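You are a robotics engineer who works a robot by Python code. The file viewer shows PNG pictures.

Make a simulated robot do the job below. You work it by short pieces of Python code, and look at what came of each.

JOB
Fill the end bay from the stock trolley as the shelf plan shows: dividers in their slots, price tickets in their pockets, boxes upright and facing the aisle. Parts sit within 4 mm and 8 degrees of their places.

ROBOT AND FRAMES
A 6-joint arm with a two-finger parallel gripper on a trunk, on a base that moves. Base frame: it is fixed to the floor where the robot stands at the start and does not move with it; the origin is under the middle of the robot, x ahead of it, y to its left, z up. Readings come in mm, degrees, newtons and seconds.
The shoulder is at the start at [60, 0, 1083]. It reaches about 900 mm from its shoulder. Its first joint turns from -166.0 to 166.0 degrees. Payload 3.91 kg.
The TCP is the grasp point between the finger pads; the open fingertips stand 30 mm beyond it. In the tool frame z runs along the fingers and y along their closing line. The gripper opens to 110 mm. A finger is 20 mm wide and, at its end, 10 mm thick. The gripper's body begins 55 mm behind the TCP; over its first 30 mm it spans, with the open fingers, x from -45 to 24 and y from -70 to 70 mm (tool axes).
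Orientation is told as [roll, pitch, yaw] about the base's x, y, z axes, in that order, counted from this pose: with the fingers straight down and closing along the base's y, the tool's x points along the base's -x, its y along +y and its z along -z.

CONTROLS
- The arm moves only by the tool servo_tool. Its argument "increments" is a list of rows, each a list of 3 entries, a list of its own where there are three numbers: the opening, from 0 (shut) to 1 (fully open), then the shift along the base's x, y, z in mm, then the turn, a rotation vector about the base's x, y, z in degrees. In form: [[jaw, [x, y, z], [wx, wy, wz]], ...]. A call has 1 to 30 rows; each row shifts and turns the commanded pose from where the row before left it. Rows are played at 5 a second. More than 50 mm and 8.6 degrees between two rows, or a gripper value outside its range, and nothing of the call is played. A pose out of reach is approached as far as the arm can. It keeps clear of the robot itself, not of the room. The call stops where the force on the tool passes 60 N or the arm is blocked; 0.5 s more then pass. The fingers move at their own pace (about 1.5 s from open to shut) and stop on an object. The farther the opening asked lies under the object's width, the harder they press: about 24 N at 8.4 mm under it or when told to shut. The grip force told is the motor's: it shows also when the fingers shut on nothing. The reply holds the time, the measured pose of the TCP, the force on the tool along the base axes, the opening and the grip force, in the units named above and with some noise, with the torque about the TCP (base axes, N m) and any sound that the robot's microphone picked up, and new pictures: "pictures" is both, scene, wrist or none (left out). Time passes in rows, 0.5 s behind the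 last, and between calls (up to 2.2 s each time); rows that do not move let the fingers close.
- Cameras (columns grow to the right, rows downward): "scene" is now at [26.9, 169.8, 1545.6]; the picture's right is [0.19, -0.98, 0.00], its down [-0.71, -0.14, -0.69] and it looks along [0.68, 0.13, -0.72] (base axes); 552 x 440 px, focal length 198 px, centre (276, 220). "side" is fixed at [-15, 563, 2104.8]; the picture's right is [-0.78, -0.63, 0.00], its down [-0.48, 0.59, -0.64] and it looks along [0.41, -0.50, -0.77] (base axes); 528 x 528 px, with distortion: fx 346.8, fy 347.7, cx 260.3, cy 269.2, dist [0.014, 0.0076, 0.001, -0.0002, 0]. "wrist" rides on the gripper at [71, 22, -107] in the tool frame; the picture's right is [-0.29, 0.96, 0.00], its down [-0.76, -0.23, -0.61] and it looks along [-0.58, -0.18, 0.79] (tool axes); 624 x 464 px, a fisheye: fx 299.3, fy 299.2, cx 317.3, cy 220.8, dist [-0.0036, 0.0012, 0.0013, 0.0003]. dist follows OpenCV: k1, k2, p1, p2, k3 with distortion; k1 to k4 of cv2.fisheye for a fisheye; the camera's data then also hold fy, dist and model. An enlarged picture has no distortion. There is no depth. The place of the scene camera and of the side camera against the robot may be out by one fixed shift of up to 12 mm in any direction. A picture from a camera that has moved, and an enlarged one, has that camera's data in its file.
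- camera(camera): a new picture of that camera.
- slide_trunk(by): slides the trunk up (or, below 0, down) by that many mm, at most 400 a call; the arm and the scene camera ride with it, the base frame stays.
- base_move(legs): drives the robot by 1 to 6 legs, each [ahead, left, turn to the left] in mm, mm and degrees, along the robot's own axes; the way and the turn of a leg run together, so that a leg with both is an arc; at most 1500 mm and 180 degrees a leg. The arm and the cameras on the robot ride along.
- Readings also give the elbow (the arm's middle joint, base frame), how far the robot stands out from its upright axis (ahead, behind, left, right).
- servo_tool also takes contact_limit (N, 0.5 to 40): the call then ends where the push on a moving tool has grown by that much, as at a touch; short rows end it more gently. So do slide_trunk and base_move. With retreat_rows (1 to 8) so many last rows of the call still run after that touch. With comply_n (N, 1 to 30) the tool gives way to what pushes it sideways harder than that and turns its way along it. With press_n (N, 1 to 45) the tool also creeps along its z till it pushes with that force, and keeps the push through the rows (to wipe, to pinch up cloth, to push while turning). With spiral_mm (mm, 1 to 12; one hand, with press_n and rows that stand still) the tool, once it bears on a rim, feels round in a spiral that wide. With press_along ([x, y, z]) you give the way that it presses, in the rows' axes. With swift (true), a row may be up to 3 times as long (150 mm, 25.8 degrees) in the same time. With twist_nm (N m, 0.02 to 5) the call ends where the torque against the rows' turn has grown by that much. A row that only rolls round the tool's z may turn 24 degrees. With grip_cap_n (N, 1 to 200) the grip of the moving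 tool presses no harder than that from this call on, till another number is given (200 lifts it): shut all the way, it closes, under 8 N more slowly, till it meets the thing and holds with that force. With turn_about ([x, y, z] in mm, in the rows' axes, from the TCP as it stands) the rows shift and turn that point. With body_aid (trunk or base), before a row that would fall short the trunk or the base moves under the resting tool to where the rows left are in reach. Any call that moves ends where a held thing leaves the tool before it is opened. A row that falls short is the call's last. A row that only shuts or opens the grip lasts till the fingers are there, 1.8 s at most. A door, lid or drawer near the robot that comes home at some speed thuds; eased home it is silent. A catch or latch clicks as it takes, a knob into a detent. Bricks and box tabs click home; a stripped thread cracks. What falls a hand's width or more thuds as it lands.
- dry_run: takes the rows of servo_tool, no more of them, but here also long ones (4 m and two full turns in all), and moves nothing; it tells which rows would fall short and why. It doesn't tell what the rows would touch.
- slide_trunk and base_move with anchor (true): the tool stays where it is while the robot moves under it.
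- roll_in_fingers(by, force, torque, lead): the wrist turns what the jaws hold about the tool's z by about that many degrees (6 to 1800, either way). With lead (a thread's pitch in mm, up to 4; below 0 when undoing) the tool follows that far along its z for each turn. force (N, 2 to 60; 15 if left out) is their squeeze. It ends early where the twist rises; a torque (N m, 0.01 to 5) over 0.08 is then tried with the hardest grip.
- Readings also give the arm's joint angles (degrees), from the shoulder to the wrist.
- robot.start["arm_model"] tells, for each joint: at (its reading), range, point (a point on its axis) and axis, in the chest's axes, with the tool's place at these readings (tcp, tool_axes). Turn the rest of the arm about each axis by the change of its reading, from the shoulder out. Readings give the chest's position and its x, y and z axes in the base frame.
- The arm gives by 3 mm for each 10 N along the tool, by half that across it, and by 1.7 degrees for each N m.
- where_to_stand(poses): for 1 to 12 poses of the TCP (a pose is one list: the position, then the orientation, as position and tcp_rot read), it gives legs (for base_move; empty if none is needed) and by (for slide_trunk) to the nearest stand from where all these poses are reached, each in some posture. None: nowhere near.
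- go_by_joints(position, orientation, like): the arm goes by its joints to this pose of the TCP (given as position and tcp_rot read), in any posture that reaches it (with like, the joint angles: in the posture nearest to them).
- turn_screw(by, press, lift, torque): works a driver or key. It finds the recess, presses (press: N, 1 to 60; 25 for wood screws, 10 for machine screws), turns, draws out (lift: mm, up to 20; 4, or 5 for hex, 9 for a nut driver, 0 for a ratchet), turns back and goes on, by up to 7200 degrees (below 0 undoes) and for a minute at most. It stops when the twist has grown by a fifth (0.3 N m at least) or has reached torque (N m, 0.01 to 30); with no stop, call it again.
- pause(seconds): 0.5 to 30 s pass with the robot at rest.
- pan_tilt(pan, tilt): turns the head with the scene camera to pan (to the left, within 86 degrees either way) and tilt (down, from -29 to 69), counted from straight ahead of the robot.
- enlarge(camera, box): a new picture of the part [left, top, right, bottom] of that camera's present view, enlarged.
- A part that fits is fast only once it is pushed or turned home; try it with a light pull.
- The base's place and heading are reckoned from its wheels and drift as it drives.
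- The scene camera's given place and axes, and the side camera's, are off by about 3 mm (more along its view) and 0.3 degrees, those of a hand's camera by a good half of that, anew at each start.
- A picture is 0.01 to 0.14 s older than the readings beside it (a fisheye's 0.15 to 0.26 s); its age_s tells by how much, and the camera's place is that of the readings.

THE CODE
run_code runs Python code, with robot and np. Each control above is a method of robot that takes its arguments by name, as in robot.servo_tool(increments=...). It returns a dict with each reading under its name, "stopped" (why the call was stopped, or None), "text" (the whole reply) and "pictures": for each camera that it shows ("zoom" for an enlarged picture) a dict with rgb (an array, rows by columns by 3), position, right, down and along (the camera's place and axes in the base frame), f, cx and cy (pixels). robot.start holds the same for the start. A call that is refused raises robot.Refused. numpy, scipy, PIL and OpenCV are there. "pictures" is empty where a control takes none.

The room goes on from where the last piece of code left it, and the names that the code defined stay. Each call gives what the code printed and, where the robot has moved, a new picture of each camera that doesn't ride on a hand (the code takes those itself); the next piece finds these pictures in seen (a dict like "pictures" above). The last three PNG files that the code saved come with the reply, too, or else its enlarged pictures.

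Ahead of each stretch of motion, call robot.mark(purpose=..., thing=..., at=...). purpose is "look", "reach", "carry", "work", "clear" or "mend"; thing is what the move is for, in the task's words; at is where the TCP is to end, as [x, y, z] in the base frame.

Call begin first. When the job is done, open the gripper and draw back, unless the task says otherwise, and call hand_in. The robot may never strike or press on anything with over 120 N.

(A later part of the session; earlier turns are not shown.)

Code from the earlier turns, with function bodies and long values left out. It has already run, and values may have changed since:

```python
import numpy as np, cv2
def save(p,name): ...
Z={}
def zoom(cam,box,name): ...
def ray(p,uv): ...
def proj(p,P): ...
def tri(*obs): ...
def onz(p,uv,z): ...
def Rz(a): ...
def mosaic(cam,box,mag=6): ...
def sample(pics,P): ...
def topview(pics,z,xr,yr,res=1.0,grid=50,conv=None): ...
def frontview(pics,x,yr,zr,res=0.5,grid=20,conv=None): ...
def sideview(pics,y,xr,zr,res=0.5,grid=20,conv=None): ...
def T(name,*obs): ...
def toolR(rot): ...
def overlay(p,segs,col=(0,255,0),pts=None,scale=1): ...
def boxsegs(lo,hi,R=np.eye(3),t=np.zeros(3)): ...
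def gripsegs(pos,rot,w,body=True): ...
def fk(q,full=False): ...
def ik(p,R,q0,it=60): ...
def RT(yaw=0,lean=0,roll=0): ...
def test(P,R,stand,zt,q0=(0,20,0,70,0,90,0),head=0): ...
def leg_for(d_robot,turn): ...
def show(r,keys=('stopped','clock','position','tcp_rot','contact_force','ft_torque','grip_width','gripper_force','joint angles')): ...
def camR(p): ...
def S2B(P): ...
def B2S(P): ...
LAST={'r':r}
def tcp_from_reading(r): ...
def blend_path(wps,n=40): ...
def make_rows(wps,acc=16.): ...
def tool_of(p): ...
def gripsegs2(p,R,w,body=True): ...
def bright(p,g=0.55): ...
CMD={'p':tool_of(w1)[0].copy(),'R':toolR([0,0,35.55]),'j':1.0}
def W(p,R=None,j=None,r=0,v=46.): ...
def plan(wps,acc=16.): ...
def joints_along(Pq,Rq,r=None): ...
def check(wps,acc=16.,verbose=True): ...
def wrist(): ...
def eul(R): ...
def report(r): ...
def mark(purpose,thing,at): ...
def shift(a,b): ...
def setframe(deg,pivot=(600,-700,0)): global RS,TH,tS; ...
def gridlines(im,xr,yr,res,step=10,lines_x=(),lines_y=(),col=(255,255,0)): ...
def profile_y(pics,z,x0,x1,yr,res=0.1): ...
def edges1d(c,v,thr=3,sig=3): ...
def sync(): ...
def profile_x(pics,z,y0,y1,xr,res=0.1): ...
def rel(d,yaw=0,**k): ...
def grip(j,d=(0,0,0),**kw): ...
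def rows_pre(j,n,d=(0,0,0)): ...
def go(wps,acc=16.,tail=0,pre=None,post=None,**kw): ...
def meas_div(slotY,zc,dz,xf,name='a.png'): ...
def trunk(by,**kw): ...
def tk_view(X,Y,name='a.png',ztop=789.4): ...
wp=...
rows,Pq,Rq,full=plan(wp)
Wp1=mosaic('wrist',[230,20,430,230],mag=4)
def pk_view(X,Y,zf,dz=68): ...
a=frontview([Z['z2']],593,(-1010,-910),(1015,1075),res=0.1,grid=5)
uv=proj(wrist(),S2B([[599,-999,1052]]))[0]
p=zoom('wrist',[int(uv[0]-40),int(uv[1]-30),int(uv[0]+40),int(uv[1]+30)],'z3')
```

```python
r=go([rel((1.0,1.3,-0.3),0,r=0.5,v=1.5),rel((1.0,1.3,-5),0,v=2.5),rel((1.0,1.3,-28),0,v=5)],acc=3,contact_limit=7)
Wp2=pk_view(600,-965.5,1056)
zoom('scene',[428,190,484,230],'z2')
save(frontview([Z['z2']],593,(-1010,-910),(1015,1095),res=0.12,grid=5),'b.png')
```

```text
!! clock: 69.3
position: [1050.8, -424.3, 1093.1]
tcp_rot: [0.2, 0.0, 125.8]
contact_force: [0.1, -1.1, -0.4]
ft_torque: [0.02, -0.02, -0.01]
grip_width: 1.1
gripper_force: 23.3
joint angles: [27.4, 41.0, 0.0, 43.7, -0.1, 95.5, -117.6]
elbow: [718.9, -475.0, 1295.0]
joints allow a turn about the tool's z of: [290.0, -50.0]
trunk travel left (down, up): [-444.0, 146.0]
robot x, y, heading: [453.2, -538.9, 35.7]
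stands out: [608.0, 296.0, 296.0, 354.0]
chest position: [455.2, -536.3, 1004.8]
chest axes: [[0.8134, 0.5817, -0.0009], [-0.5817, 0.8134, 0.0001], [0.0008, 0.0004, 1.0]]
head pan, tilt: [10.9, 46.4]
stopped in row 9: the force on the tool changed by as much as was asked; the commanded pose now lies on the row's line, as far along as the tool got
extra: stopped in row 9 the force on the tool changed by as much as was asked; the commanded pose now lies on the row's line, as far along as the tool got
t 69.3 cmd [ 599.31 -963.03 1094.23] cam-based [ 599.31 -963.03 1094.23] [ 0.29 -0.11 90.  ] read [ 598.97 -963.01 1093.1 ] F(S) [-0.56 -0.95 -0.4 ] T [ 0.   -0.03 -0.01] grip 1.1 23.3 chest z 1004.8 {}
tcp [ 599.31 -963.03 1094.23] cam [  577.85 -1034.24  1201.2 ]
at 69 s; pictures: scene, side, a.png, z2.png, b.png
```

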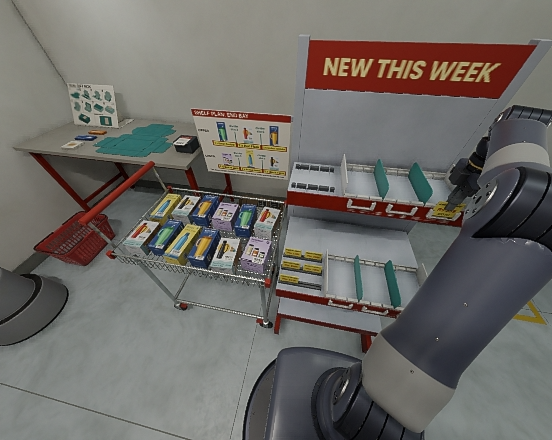

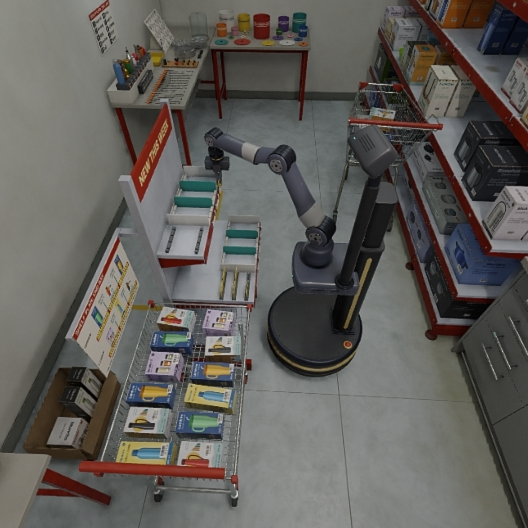

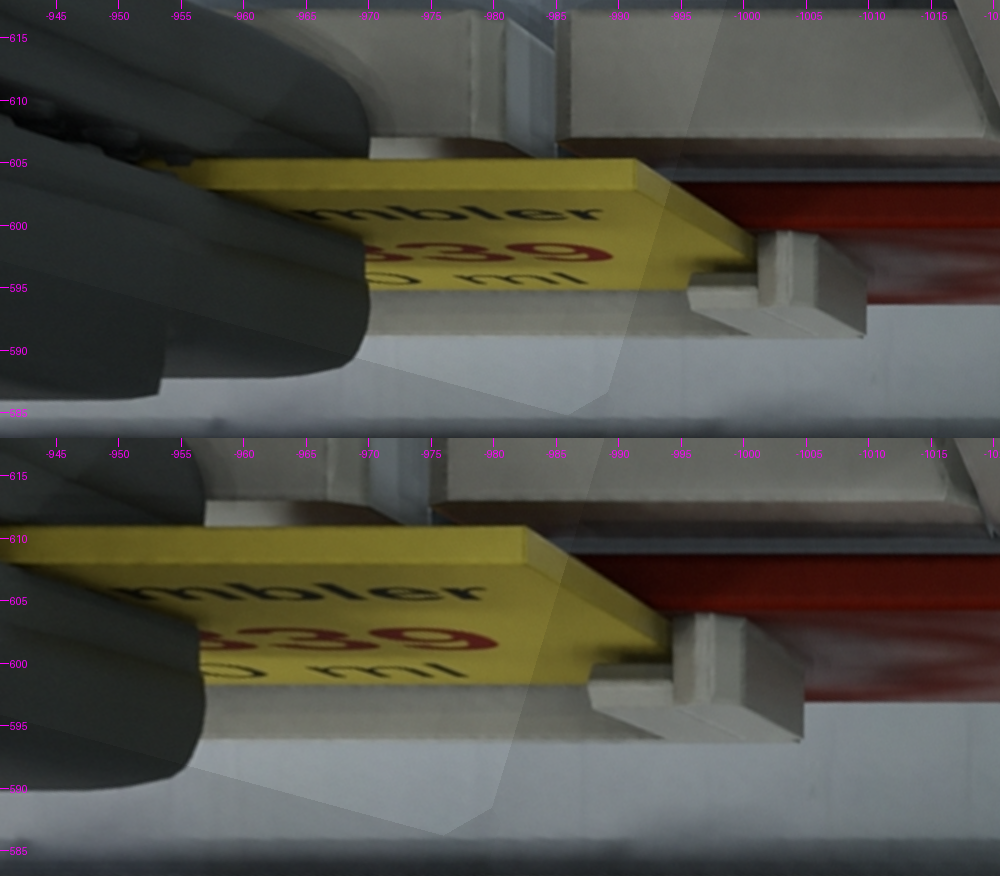

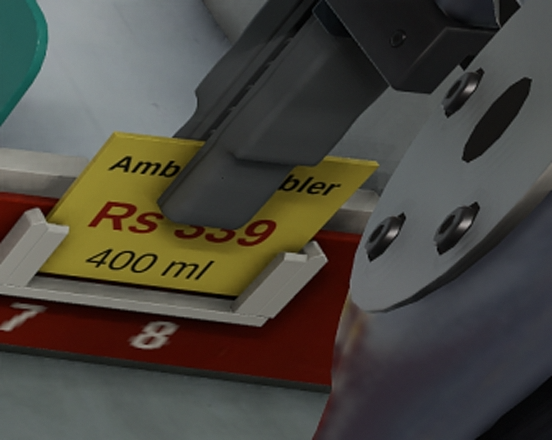

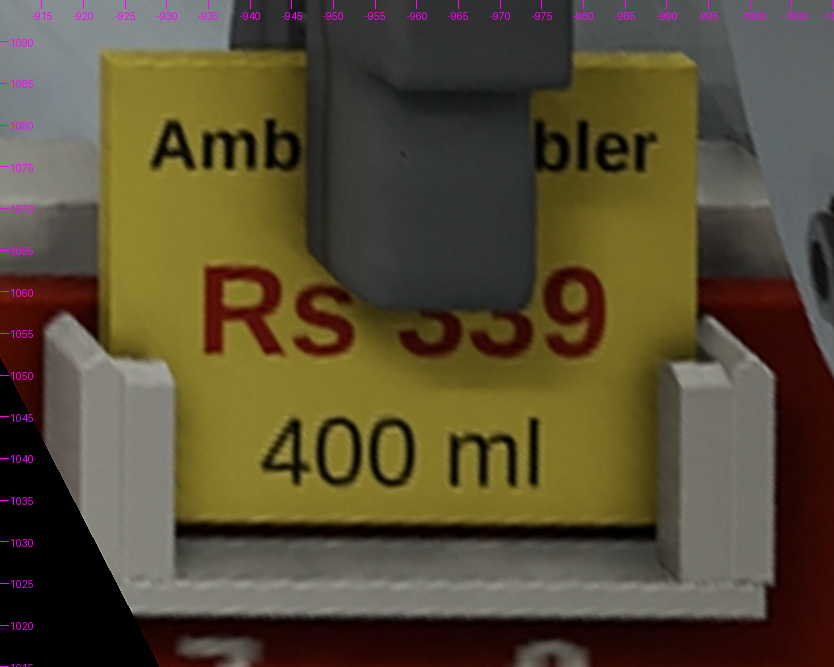

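```python
r=robot.servo_tool(increments=[[0,[0,0,-2.0],[0,0,0]],[0,[0,0,-1.5],[0,0,0]],[0.15,[0,0,0],[0,0,0]],[0.15,[0,0,0],[0,0,0]]]); LAST['r']=r; CMD['p']=CMD['p']+np.array([0,0,-3.5]); CMD['j']=0.15; report(r)
zoom('scene',[428,190,484,230],'z2')
save(frontview([Z['z2']],593,(-1010,-910),(1015,1095),res=0.15,grid=5),'b.png')
mark('reach','Green Tumbler ticket',(502.5,-610.4,805))
p=B2S(CMD['p'])
wp=[W((p[0],p[1],1135),RT(90),r=15,v=25),W((505,-930,1135),RT(90),r=50),W((502.3,-610.4,890),RT(90),r=30),W((502.3,-610.4,840),RT(90),v=30)]
check(wp)
rows,Pq,Rq,full=plan(wp); print(B2S(Pq).round(0).tolist())
r=go(wp,tail=1)
Wt=tk_view(502.5,-610.4,ztop=790.3)
zoom('scene',[425,185,485,230],'z1')
```

```text
t 70.4 cmd [ 599.31 -963.03 1090.73] cam-based [ 597.45 -962.76 1094.  ] [ 0.01 -0.   90.01] read [ 597.69 -964.44 1093.4 ] F(S) [-3.78 -0.11  6.9 ] T [0.08 0.03 0.03] grip 16.0 0.0 chest z 1003.5 {'mean force': [-2.5, -2.45, 7.28]}
17 rows; q end [-14.  37.   0. 100.  -0.  43. -76.   0.] min [ -14.   19.    0.   39.   -0.   43. -118.    0.] max [ 28.  41.   0. 100.  -0. 101. -76.   0.] max step [ 5.  7.  0. 11.  0.  5.  5.]
every row is in reach
[[599.0, -963.0, 1091.0], [599.0, -963.0, 1098.0], [599.0, -963.0, 1118.0], [586.0, -959.0, 1135.0], [552.0, -946.0, 1135.0], [517.0, -924.0, 1127.0], [505.0, -890.0, 1105.0], [504.0, -856.0, 1078.0], [504.0, -822.0, 1052.0], [504.0, -787.0, 1026.0], [504.0, -753.0, 999.0], [503.0, -719.0, 973.0], [503.0, -684.0, 947.0], [503.0, -650.0, 920.0], [502.0, -621.0, 895.0], [502.0, -611.0, 868.0], [502.0, -610.0, 847.0], [502.0, -610.0, 840.0]]
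t 74.6 cmd [ 502.3 -610.4  840. ] cam-based [ 503.29 -609.37  839.02] [ 0.05  0.21 89.9 ] read [ 502.97 -608.91  838.6 ] F(S) [-0.16  0.12 -0.1 ] T [-0.02 -0.04  0.01] grip 17.1 0.0 chest z 1003.1 {}
x at -638.4 [(505.32, -18), (503.87, 77), (501.02, -24), (500.22, 29), (499.2, -21), (497.38, -58), (495.99, 19)]
x at -625.4 [(505.33, -19), (503.89, 83), (501.03, -23), (500.23, 32), (499.2, -22), (497.46, -71), (496.06, 18)]
tcp [ 503.29 -609.37  839.02] cam [ 481.25 -679.94  946.3 ]
at 75 s; pictures: scene, side, b.png, a.png, z1.png
```

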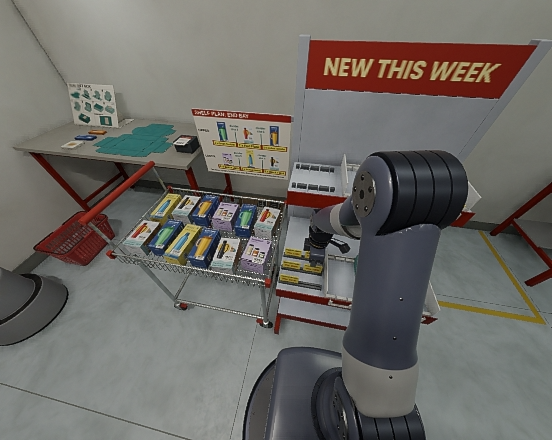

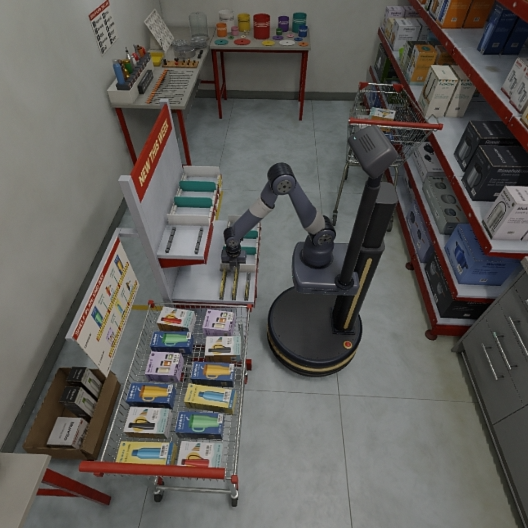

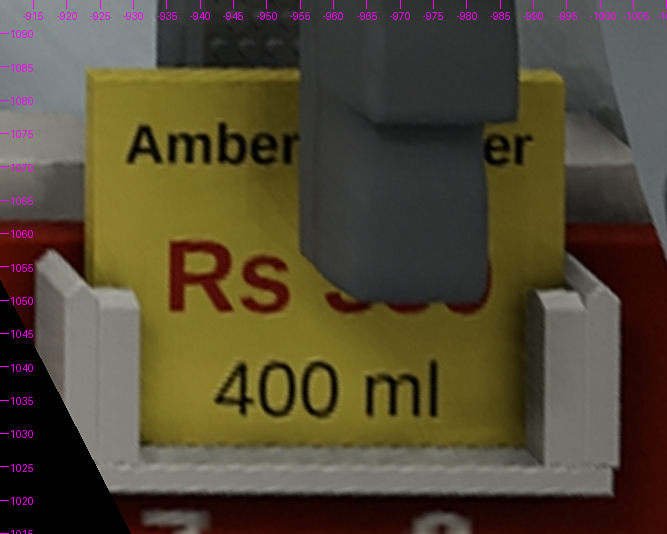

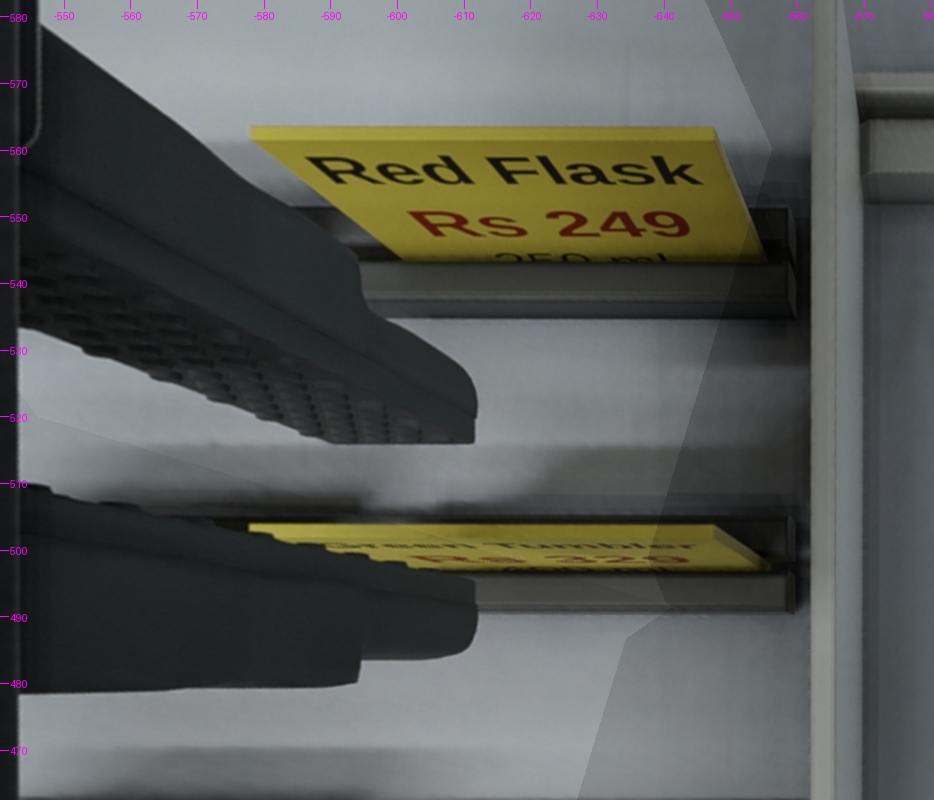

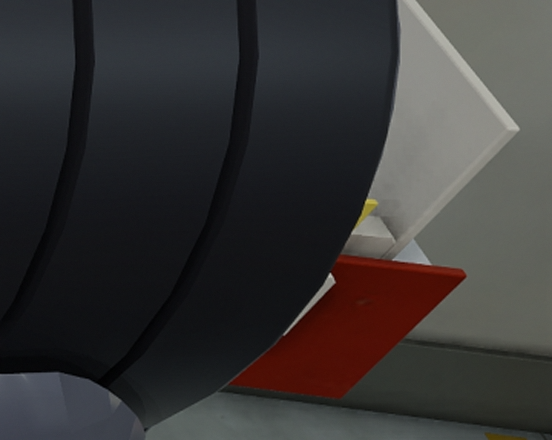

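```python
r=go([rel((-0.4,-3.0,-13),0,r=7,v=12),rel((-0.4,-3.0,-29.5),0,v=10)],acc=10,post=(0,3))
Wt1=tk_view(502.5,-610.4,ztop=789.7)
```

```text
t 76.6 cmd [ 501.9 -613.4  810.5] cam-based [ 503.08 -612.89  809.82] [ 0.12  0.19 89.96] read [ 502.37 -611.44  808.7 ] F(S) [-0.59 -0.81 -0.6 ] T [-0.02  0.03 -0.03] grip 1.2 23.9 chest z 1003.1 {'mean force': [-0.21, -0.24, -0.08]}
x at -638.4 [(504.25, 47), (501.11, -26), (500.31, 25), (498.93, -27), (497.81, 21), (496.87, -46), (495.12, 15)]
x at -625.4 [(504.29, 50), (502.16, -24)]
tcp [ 503.08 -612.89  809.82] cam [ 481.25 -683.52  917.1 ]
at 77 s; pictures: scene, side, a.png
```

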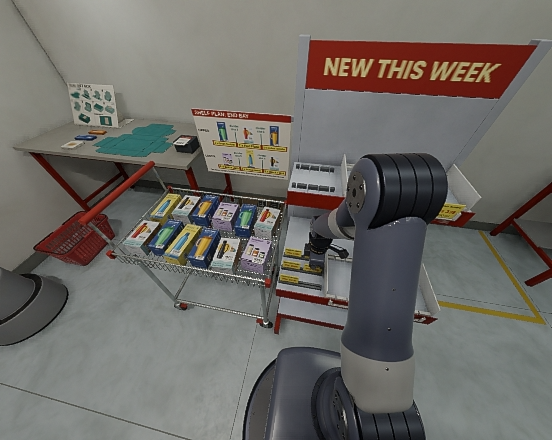

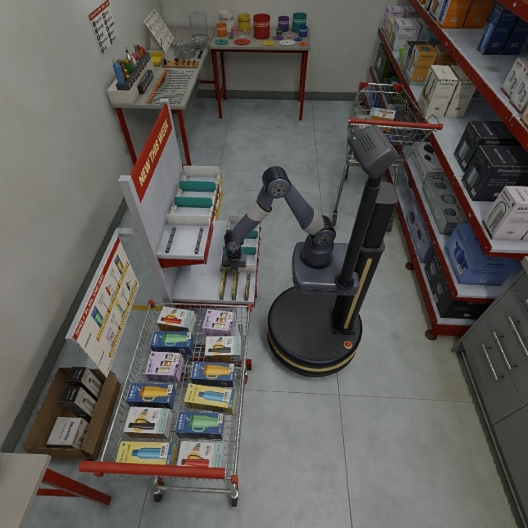

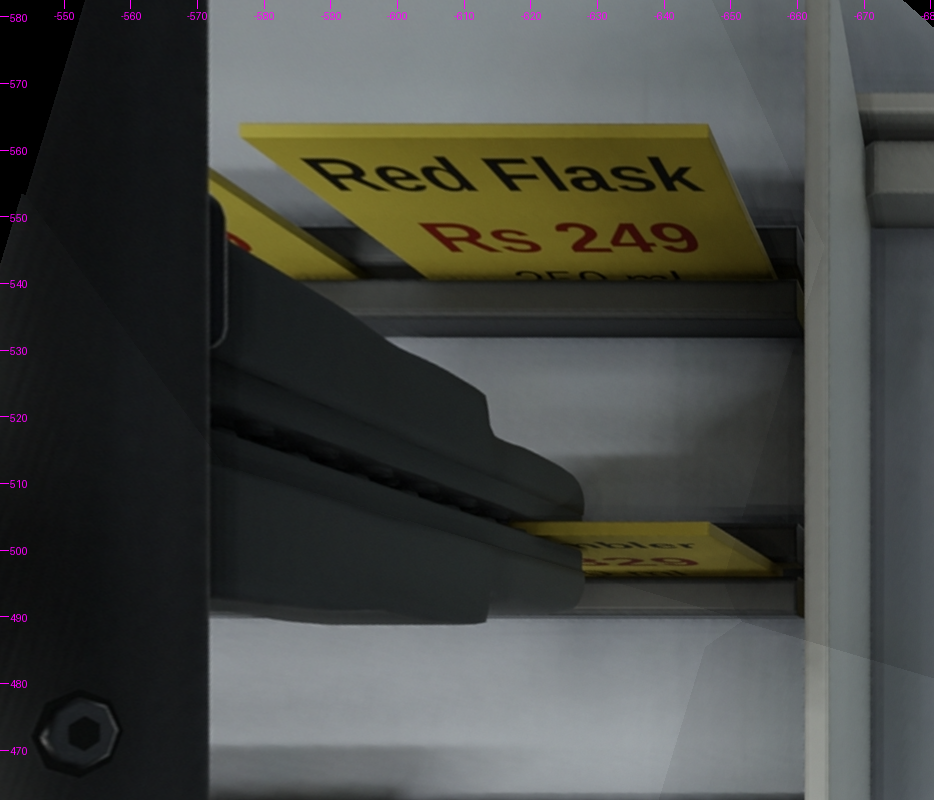

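```python
wp=[W((501.9,-613.4,890),RT(90),r=25,v=30),W((515,-705,1152),RT(90),r=60),W((600,-726,1152),RT(90),r=8,v=35),W((600,-726,1137),RT(90),v=12)]
check(wp)
mark('carry','Green Tumbler ticket to upper left pocket',(601,-726,1098))
r=go(wp,tail=2)
def pk_view(X,Y,zf,dz=74.5,scene=True):
    Wp1=mosaic('wrist',[230,20,430,230],mag=4)
    p=B2S(tool_of(Wp1[0])[0]); print('tcp',p,'cam',B2S(Wp1[0]['position']))
    save(np.vstack([topview(Wp1,zf,(X-15,X+20),(Y-50,Y+10),res=0.06,grid=5),topview(Wp1,p[2]-dz,(X-15,X+5),(Y-50,Y+10),res=0.06,grid=5)]),'a.png')
    c,v=profile_x(Wp1,zf,Y-49,Y-46,(X-8,X+12)); print('fascia',edges1d(c,v[:,0]-v[:,1]*.7,thr=8))
    c,v=profile_x(Wp1,p[2]-dz,Y-25,Y-15,(X-6,X+1)); print('ticket bottom',edges1d(c,v[:,1]-v[:,2]*.7,thr=12))
    if scene:
        uv=proj(robot.camera(camera='scene')['pictures']['scene'],S2B([[X-6,Y+5,zf+12]]))[0]
        b=[int(uv[0]-35),int(uv[1]-28),int(uv[0]+35),int(uv[1]+28)]
        q=robot.enlarge(camera='scene',box=b)['pictures']['zoom']
        save(frontview([q],X-8,(Y-50,Y+60),(zf-45,zf+75),res=0.15,grid=5),'b.png')
    return Wp1
Wp1=pk_view(601,-725,1054)
```

```text
14 rows; q end [  2.  29.   0.  54.   0.  96. -92.   0.] min [-13.  16.   0.  53.   0.  38. -92.   0.] max [  2.  41.   0. 100.   0.  98. -77.   0.] max step [2. 5. 0. 8. 0. 7. 2.]
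every row is in reach
t 79.9 cmd [ 600. -726. 1137.] cam-based [ 600.55 -725.79 1136.6 ] [-0.03  0.17 90.02] read [ 600.15 -724.89 1137.  ] F(S) [ 0.12  0.16 -0.4 ] T [-0.   -0.02  0.01] grip 1.2 24.3 chest z 1003.1 {'mean force': [-0.08, -0.17, -0.32]}
tcp [ 600.55 -725.79 1136.6 ] cam [ 578.52 -796.49 1243.8 ]
fascia [(607.22, -18), (604.6, 48), (602.19, 13), (601.15, -34), (597.09, 15)]
ticket bottom [(599.89, -77), (597.25, 20)]
at 80 s; pictures: scene, side, a.png, b.png
```

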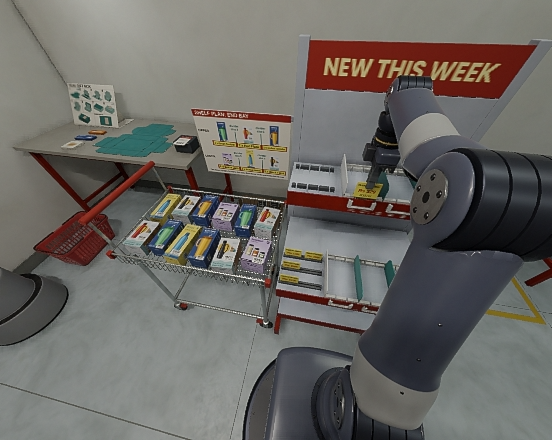

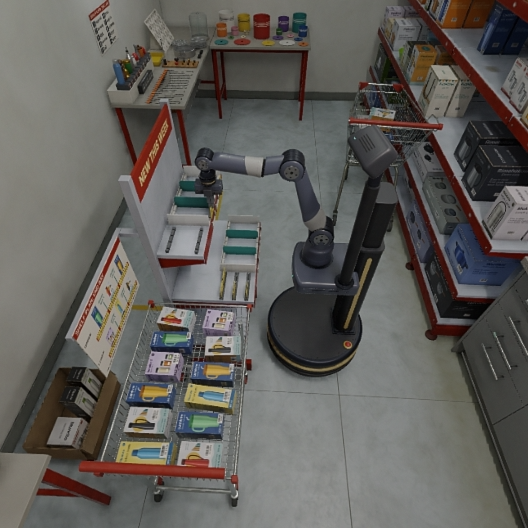

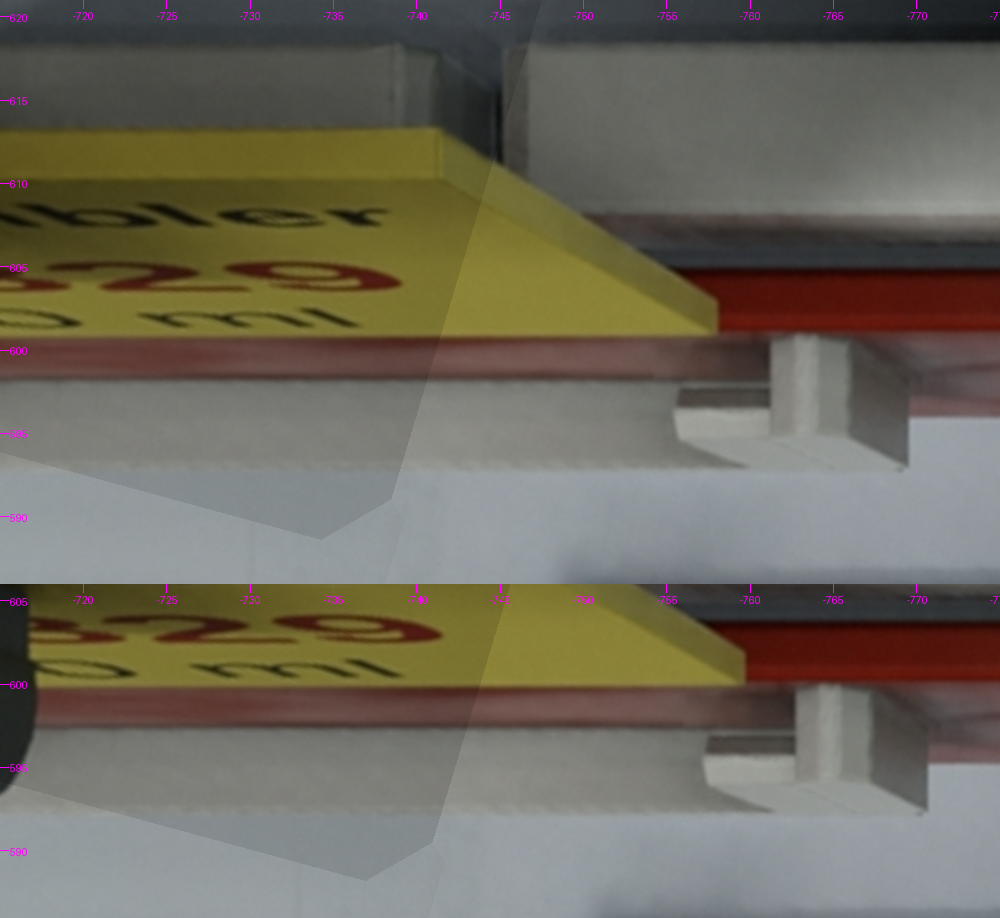

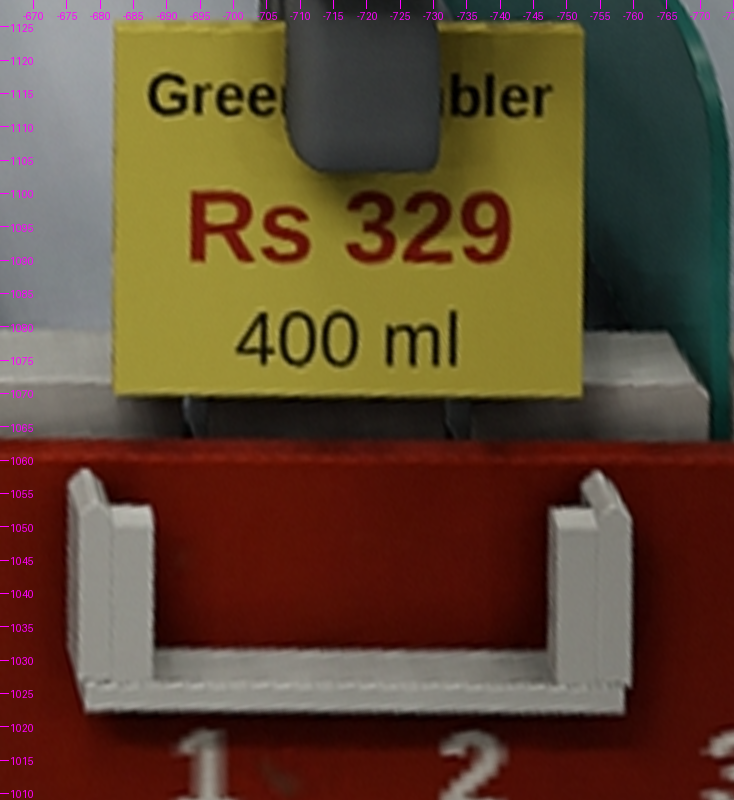

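```python
def insert_ticket(dx,dy,depth,yaw=0):
    return go([rel((dx,dy,-2.5),yaw,r=1,v=2.5),rel((dx,dy,-9),yaw,v=4),rel((dx,dy,-depth),yaw,v=5)],acc=3,contact_limit=8)
def scene_front(X,Y,zf,name='b.png'):
    uv=proj(robot.camera(camera='scene')['pictures']['scene'],S2B([[X-6,Y+5,zf+5]]))[0]
    b=[int(uv[0]-35),int(uv[1]-28),int(uv[0]+35),int(uv[1]+28)]
    q=robot.enlarge(camera='scene',box=b)['pictures']['zoom']
    save(frontview([q],X-8,(Y-50,Y+60),(zf-50,zf+55),res=0.18,grid=5),name)
r=insert_ticket(-1.7,0.5,40)
scene_front(601,-725,1054)
```

```text
t 82.3 cmd [ 598.3 -725.5 1097. ] cam-based [ 600.54 -726.25 1097.87] [-0.21  0.17 89.96] read [ 598.91 -725.24 1098.8 ] F(S) [ 0.21 -0.4   2.7 ] T [-0.08 -0.01 -0.03] grip 1.2 24.0 chest z 1003.1 {}
at 82 s; pictures: scene, side, b.png
```

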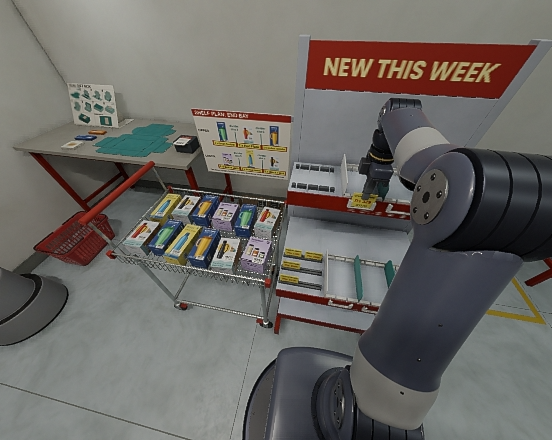

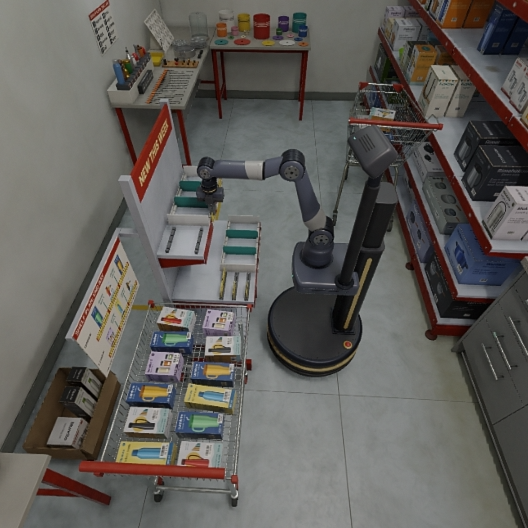

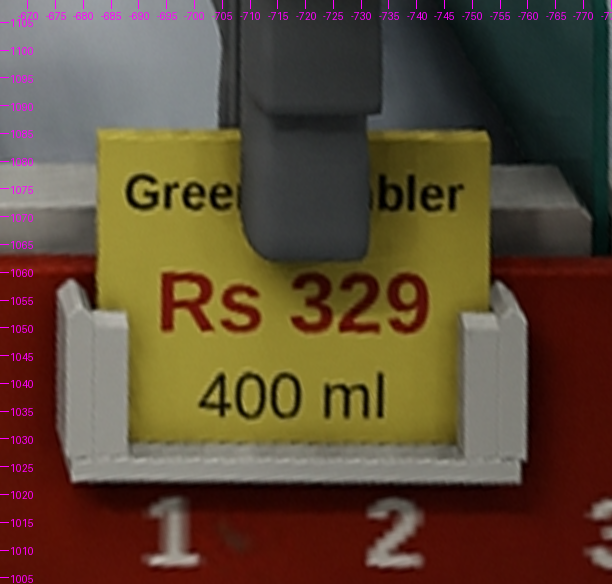

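```python
mark('clear','Green Tumbler ticket',(598,-725,1135))
r=grip(0.15)
mark('reach','Red Flask ticket',(559.3,-611.8,810))
p=B2S(CMD['p']); RL=RT(0,3,90)
wp=[W((p[0],p[1],1135),RT(90),r=15,v=25),W((505,-700,1135),RT(90),r=40),W((520,-612,880),RL,r=30),W((557.5,-612,856),RL,r=8,v=30),W((558.3,-612,840),RL,v=15)]
check(wp)
rows,Pq,Rq,full=plan(wp); print(B2S(Pq).round(0).tolist())
r=go(wp,tail=1)
Wt=tk_view(562.7,-611.8,ztop=790)
zoom('side',[195,205,265,275],'z1')
```

```text
t 82.9 cmd [ 598.3 -725.5 1097. ] cam-based [ 599.29 -725.49 1096.6 ] [-0.13  0.13 89.95] read [ 599.93 -724.86 1097.  ] F(S) [ 0.03  0.72 -0.7 ] T [-0.04 -0.02 -0.01] grip 16.9 0.1 chest z 1003.0 {'mean force': [0.04, -0.07, 1.4]}
14 rows; q end [-12.  42.   0.  91.  -1.  44. -77.   0.] min [-13.  15.   0.  57.  -1.  44. -92.   0.] max [  2.  42.   0.  97.   0.  94. -77.   0.] max step [2. 6. 0. 9. 0. 7. 2.]
every row is in reach
[[598.0, -725.0, 1097.0], [598.0, -725.0, 1104.0], [598.0, -725.0, 1125.0], [576.0, -719.0, 1135.0], [537.0, -709.0, 1135.0], [508.0, -692.0, 1111.0], [509.0, -677.0, 1069.0], [511.0, -663.0, 1028.0], [514.0, -649.0, 986.0], [516.0, -634.0, 945.0], [519.0, -621.0, 905.0], [530.0, -613.0, 876.0], [551.0, -612.0, 860.0], [558.0, -612.0, 847.0], [558.0, -612.0, 840.0]]
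t 86.2 cmd [ 558.3 -612.   840. ] cam-based [ 559.11 -612.73  839.38] [-3.02  0.27 89.81] read [ 558.17 -613.26  839.8 ] F(S) [-0.21  0.4   0.2 ] T [ 0.02 -0.    0.02] grip 16.9 0.0 chest z 1003.1 {}
x at -639.8 [(573.13, -12), (562.22, 53), (559.25, -25), (557.88, 37), (556.44, -27), (555.17, 23), (554.01, -58), (552.51, 16)]
x at -626.8 [(562.24, 51), (559.0, -28), (557.84, 41), (556.46, -22), (555.03, 25), (554.05, -66), (552.57, 16)]
tcp [ 559.11 -612.73  839.38] cam [ 531.25 -683.13  945.4 ]
at 86 s; pictures: scene, side, a.png, z1.png
```

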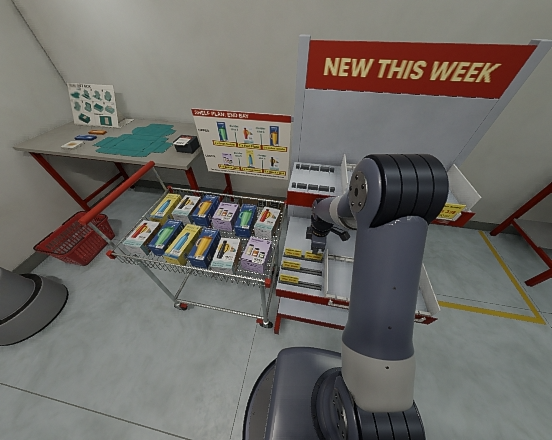

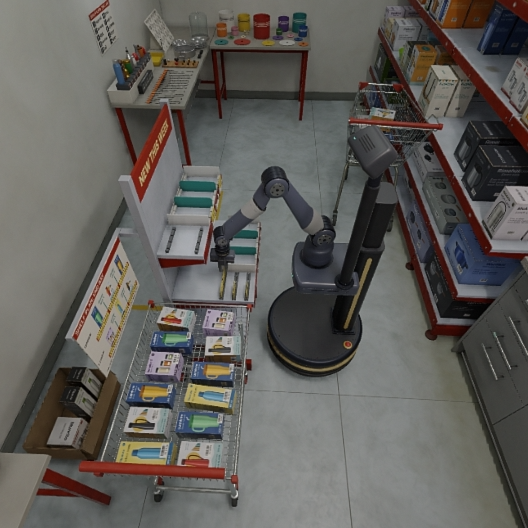

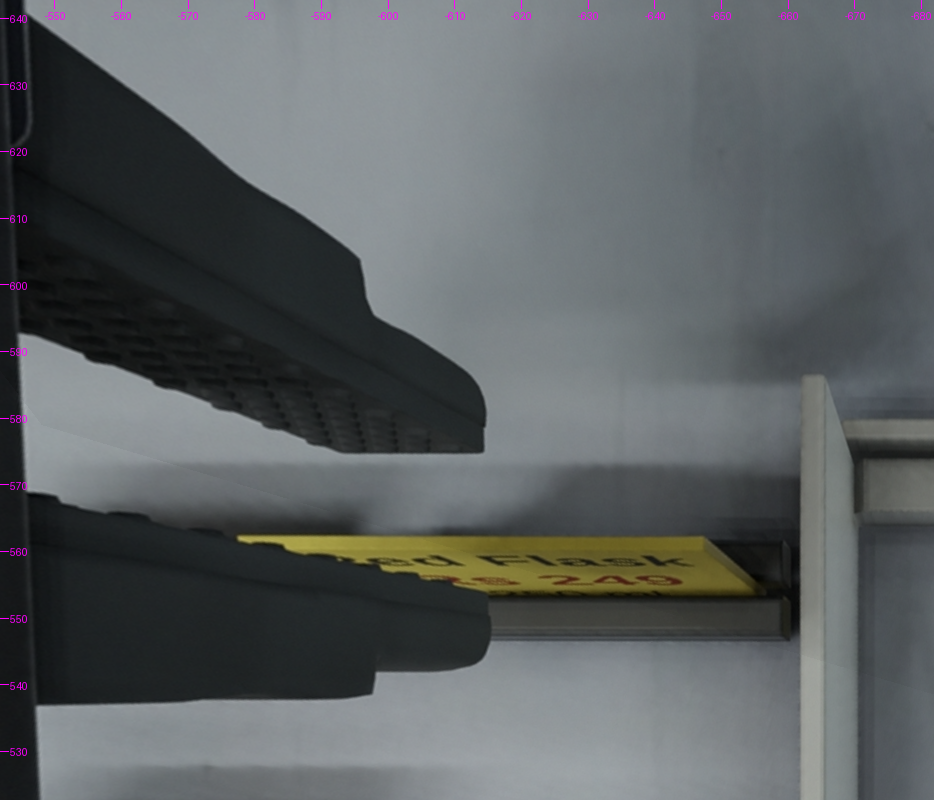

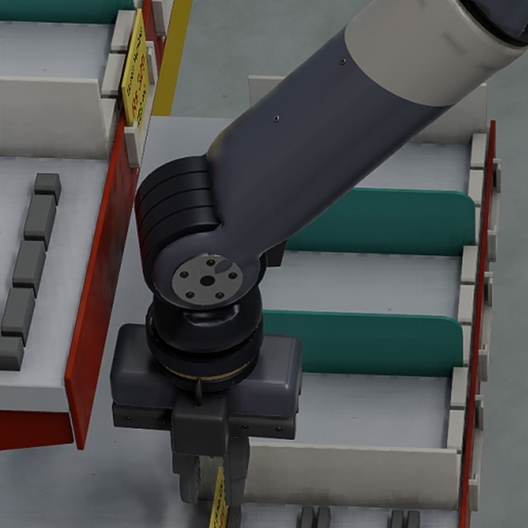

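```python
r=go([rel((-1.2,0.4,-13),0.1,r=7,v=12),rel((-1.2,0.4,-30),0.1,v=10)],acc=10,post=(0,3))
Wt1=tk_view(560,-611.8,ztop=789.8)
```

```text
t 88.3 cmd [ 557.1 -611.6  810. ] cam-based [ 558.11 -610.96  809.53] [-3.24  0.39 89.81] read [ 556.57 -610.87  810.4 ] F(S) [ 2.29  0.44 -0.4 ] T [ 0.02 -0.14 -0.04] grip 0.9 24.2 chest z 1003.1 {'mean force': [1.87, 1.02, -0.1]}
x at -639.8 [(560.27, 72), (557.32, -27), (556.26, 30), (555.1, -27), (554.08, 12), (553.11, -48)]
x at -626.8 [(560.29, 61), (557.22, -27), (556.22, 21), (554.98, -15), (553.98, 17), (553.11, -34)]
tcp [ 558.11 -610.96  809.53] cam [ 529.86 -681.14  915.6 ]
at 88 s; pictures: scene, side, a.png
```

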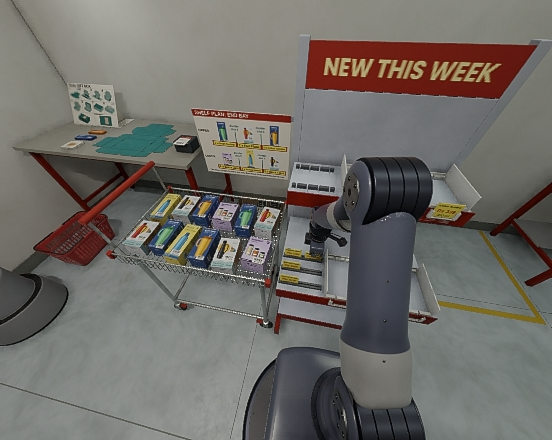

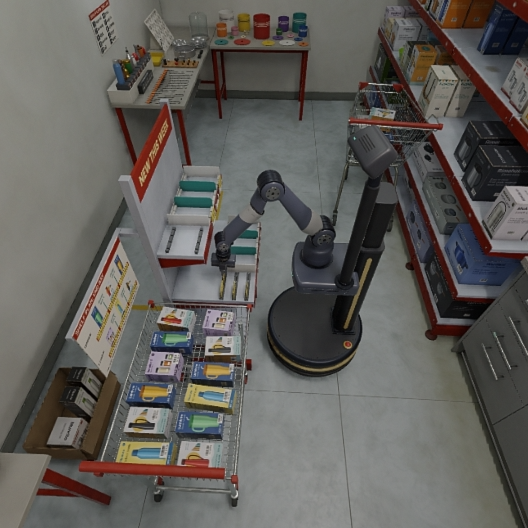

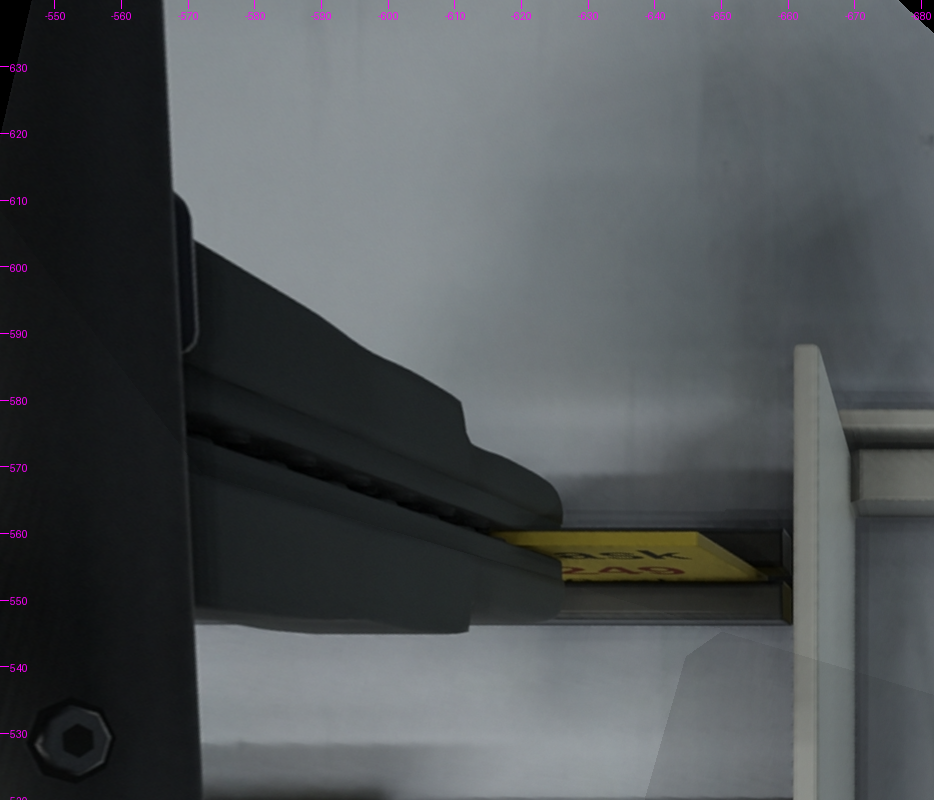

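```python
wp=[W((556,-611.6,842),RL,r=12,v=15),W((515,-614,895),RL,r=25),W((510,-810,1152),RT(90),r=60),W((599.3,-845,1152),RT(90),r=8,v=35),W((599.3,-845,1137),RT(90),v=12)]
check(wp)
rows,Pq,Rq,full=plan(wp); print(B2S(Pq).round(0).tolist())
mark('carry','Red Flask ticket to upper middle pocket',(600,-845,1098))
r=go(wp,tail=2)
Wp1=pk_view(601,-845,1054)
```

```text
17 rows; q end [  16.   33.    0.   49.    0.   98. -106.    0.] min [ -13.   16.    0.   48.   -1.   40. -106.    0.] max [ 16.  45.   0.  97.   0. 100. -77.   0.] max step [4. 6. 0. 8. 0. 6. 4.]
every row is in reach
[[557.0, -612.0, 810.0], [557.0, -612.0, 817.0], [556.0, -612.0, 831.0], [553.0, -612.0, 845.0], [538.0, -613.0, 865.0], [518.0, -619.0, 898.0], [514.0, -643.0, 933.0], [514.0, -669.0, 967.0], [513.0, -696.0, 1002.0], [512.0, -722.0, 1036.0], [512.0, -748.0, 1071.0], [511.0, -774.0, 1105.0], [518.0, -801.0, 1136.0], [540.0, -821.0, 1150.0], [570.0, -834.0, 1152.0], [593.0, -842.0, 1152.0], [599.0, -845.0, 1144.0], [599.0, -845.0, 1137.0]]
t 92.2 cmd [ 599.3 -845.  1137. ] cam-based [ 599.82 -844.59 1136.9 ] [-0.01  0.16 90.  ] read [ 599.79 -846.28 1137.  ] F(S) [ 0.59 -0.55 -0.2 ] T [-0.02 -0.02 -0.04] grip 0.9 24.7 chest z 1003.1 {'mean force': [0.32, -0.04, -0.28]}
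tcp [ 599.82 -844.59 1136.9 ] cam [ 577.81 -915.28 1244.1 ]
fascia [(608.17, -11), (606.82, -17), (605.31, 45), (602.91, 13), (601.9, -35), (597.62, 14)]
ticket bottom [(599.11, -68), (597.64, 14)]
at 92 s; pictures: scene, side, a.png, b.png
```

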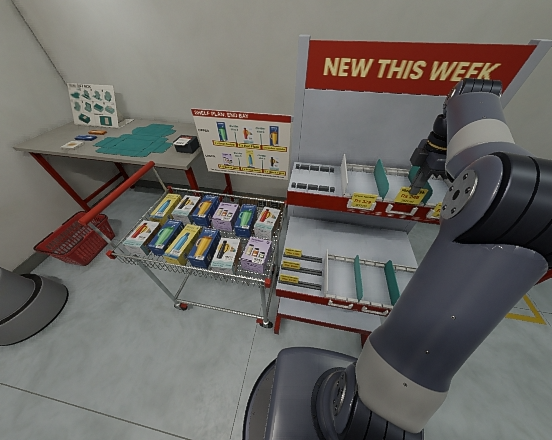

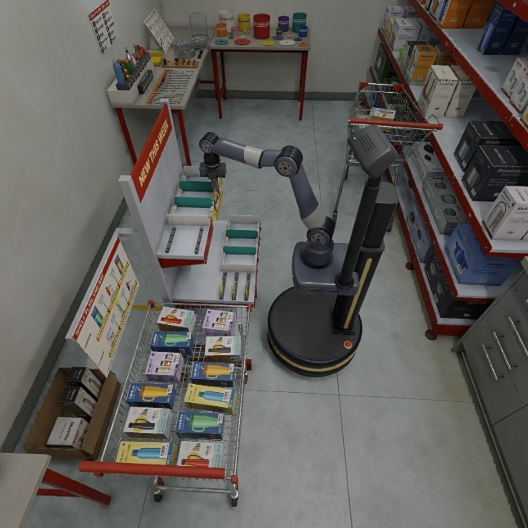

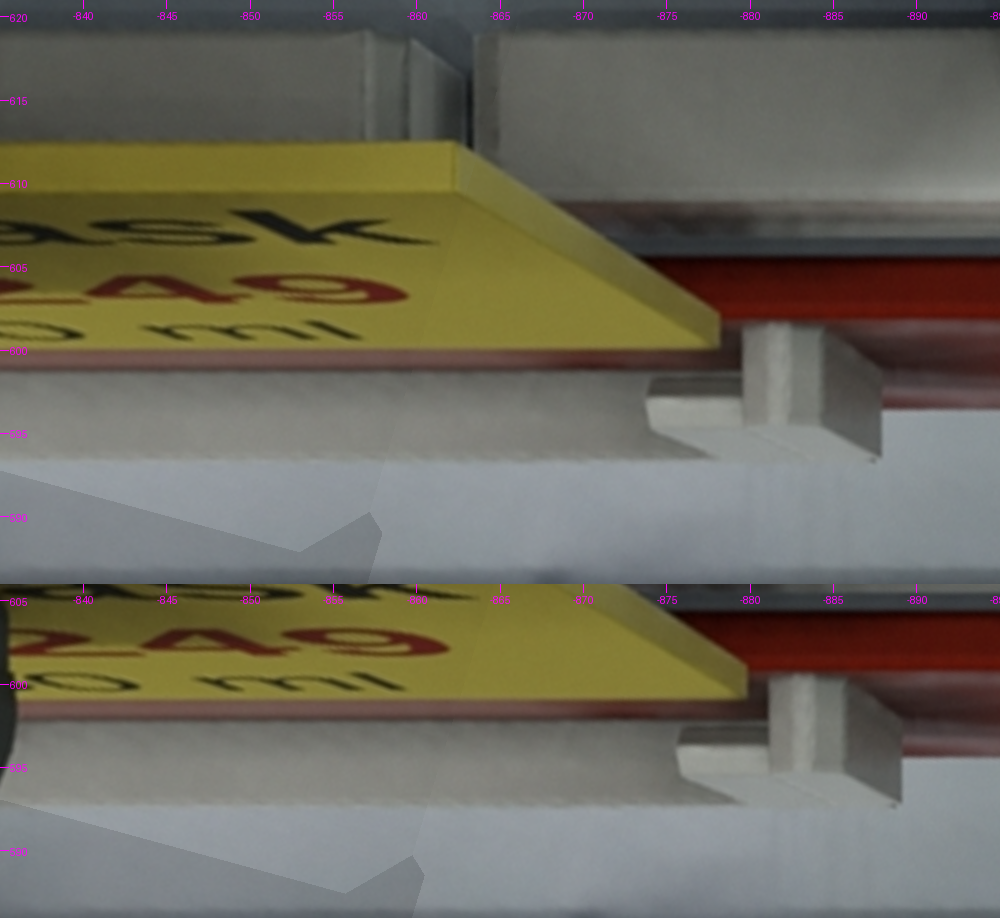

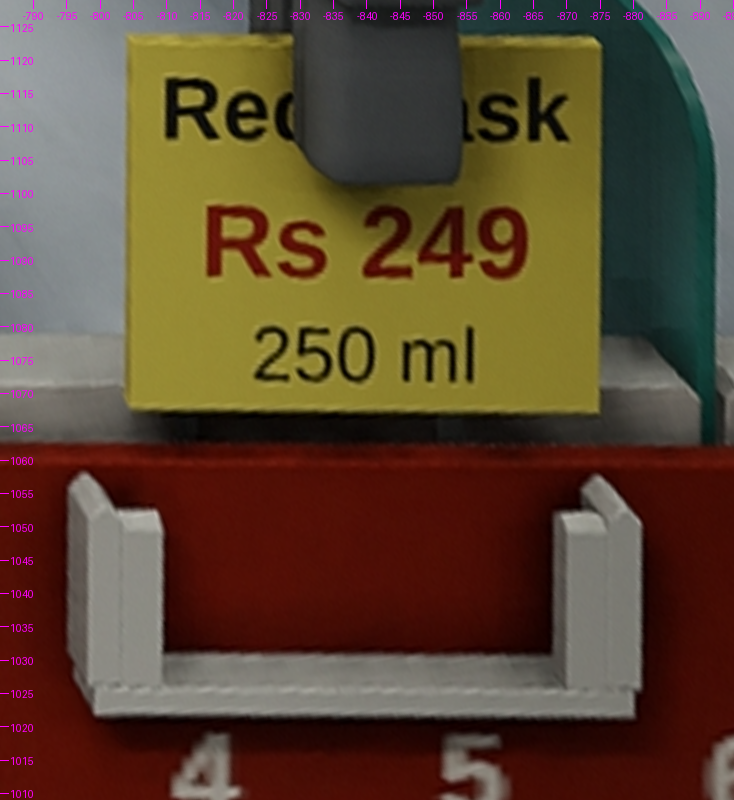

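```python
r=insert_ticket(-0.2,2.3,39.8)
scene_front(601,-845,1054)
```

```text
t 94.7 cmd [ 599.1 -842.7 1097.2] cam-based [ 599.93 -842.89 1097.21] [-0.08  0.34 89.93] read [ 600.01 -842.74 1098.  ] F(S) [-1.34 -0.14  4.  ] T [-0.09  0.01 -0.01] grip 0.9 24.0 chest z 1003.2 {}
at 95 s; pictures: scene, side, b.png
```

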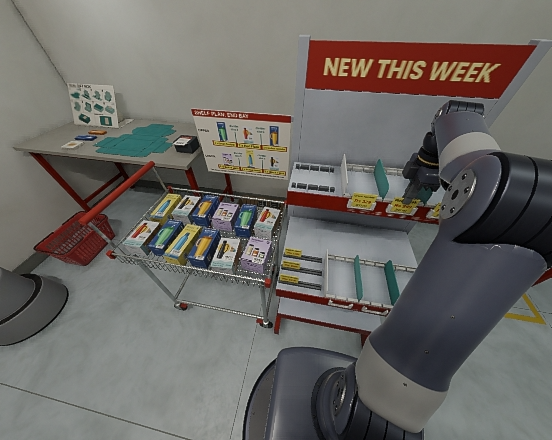

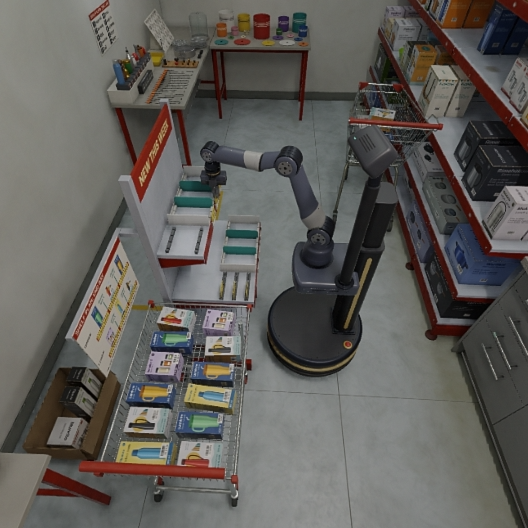

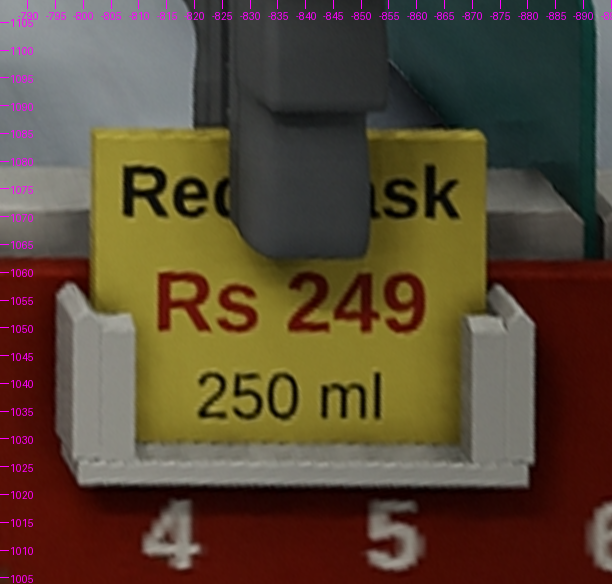

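```python
mark('clear','Red Flask ticket',(599,-843,1135))
r=grip(0.15)
mark('reach','Black Flask ticket',(502.5,-527,810))
p=B2S(CMD['p'])
wp=[W((p[0],p[1],1135),RT(90),r=15,v=25),W((505,-815,1135),RT(90),r=45),W((502,-527,890),RT(90),r=30),W((502,-527,840),RT(90),v=30)]
check(wp)
r=go(wp,tail=1)
Wt=tk_view(502.5,-527,ztop=790)
```

```text
t 95.6 cmd [ 599.1 -842.7 1097.2] cam-based [ 599.39 -842.52 1096.19] [ 0.07  0.31 89.93] read [ 598.9  -843.42 1097.8 ] F(S) [ 0.41 -0.29 -0.6 ] T [0.01 0.03 0.02] grip 16.9 0.0 chest z 1003.0 {'mean force': [-0.1, -0.18, 0.21]}
16 rows; q end [-25.  40.   0.  94.  -0.  46. -65.   0.] min [ -25.   15.    0.   52.   -0.   46. -106.    0.] max [ 15.  40.   0.  94.   0.  96. -65.   0.] max step [5. 7. 0. 9. 0. 5. 5.]
every row is in reach
t 99.3 cmd [ 502. -527.  840.] cam-based [ 501.92 -527.44  839.21] [ 0.07  0.38 89.93] read [ 502.45 -528.34  839.6 ] F(S) [-0.1  0.2  0.8] T [0.02 0.04 0.  ] grip 16.9 0.0 chest z 1003.1 {}
x at -555 [(504.56, -17), (503.21, 80), (500.39, -27), (499.46, 40), (498.44, -27), (497.56, 18), (496.63, -68), (495.26, 17)]
x at -542 [(504.56, -17), (503.21, 75), (500.54, -18), (499.56, 24), (498.46, -19), (496.64, -62), (495.27, 17)]
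tcp [ 501.92 -527.44  839.21] cam [ 479.97 -597.71  946.7 ]
at 99 s; pictures: scene, side, a.png
```

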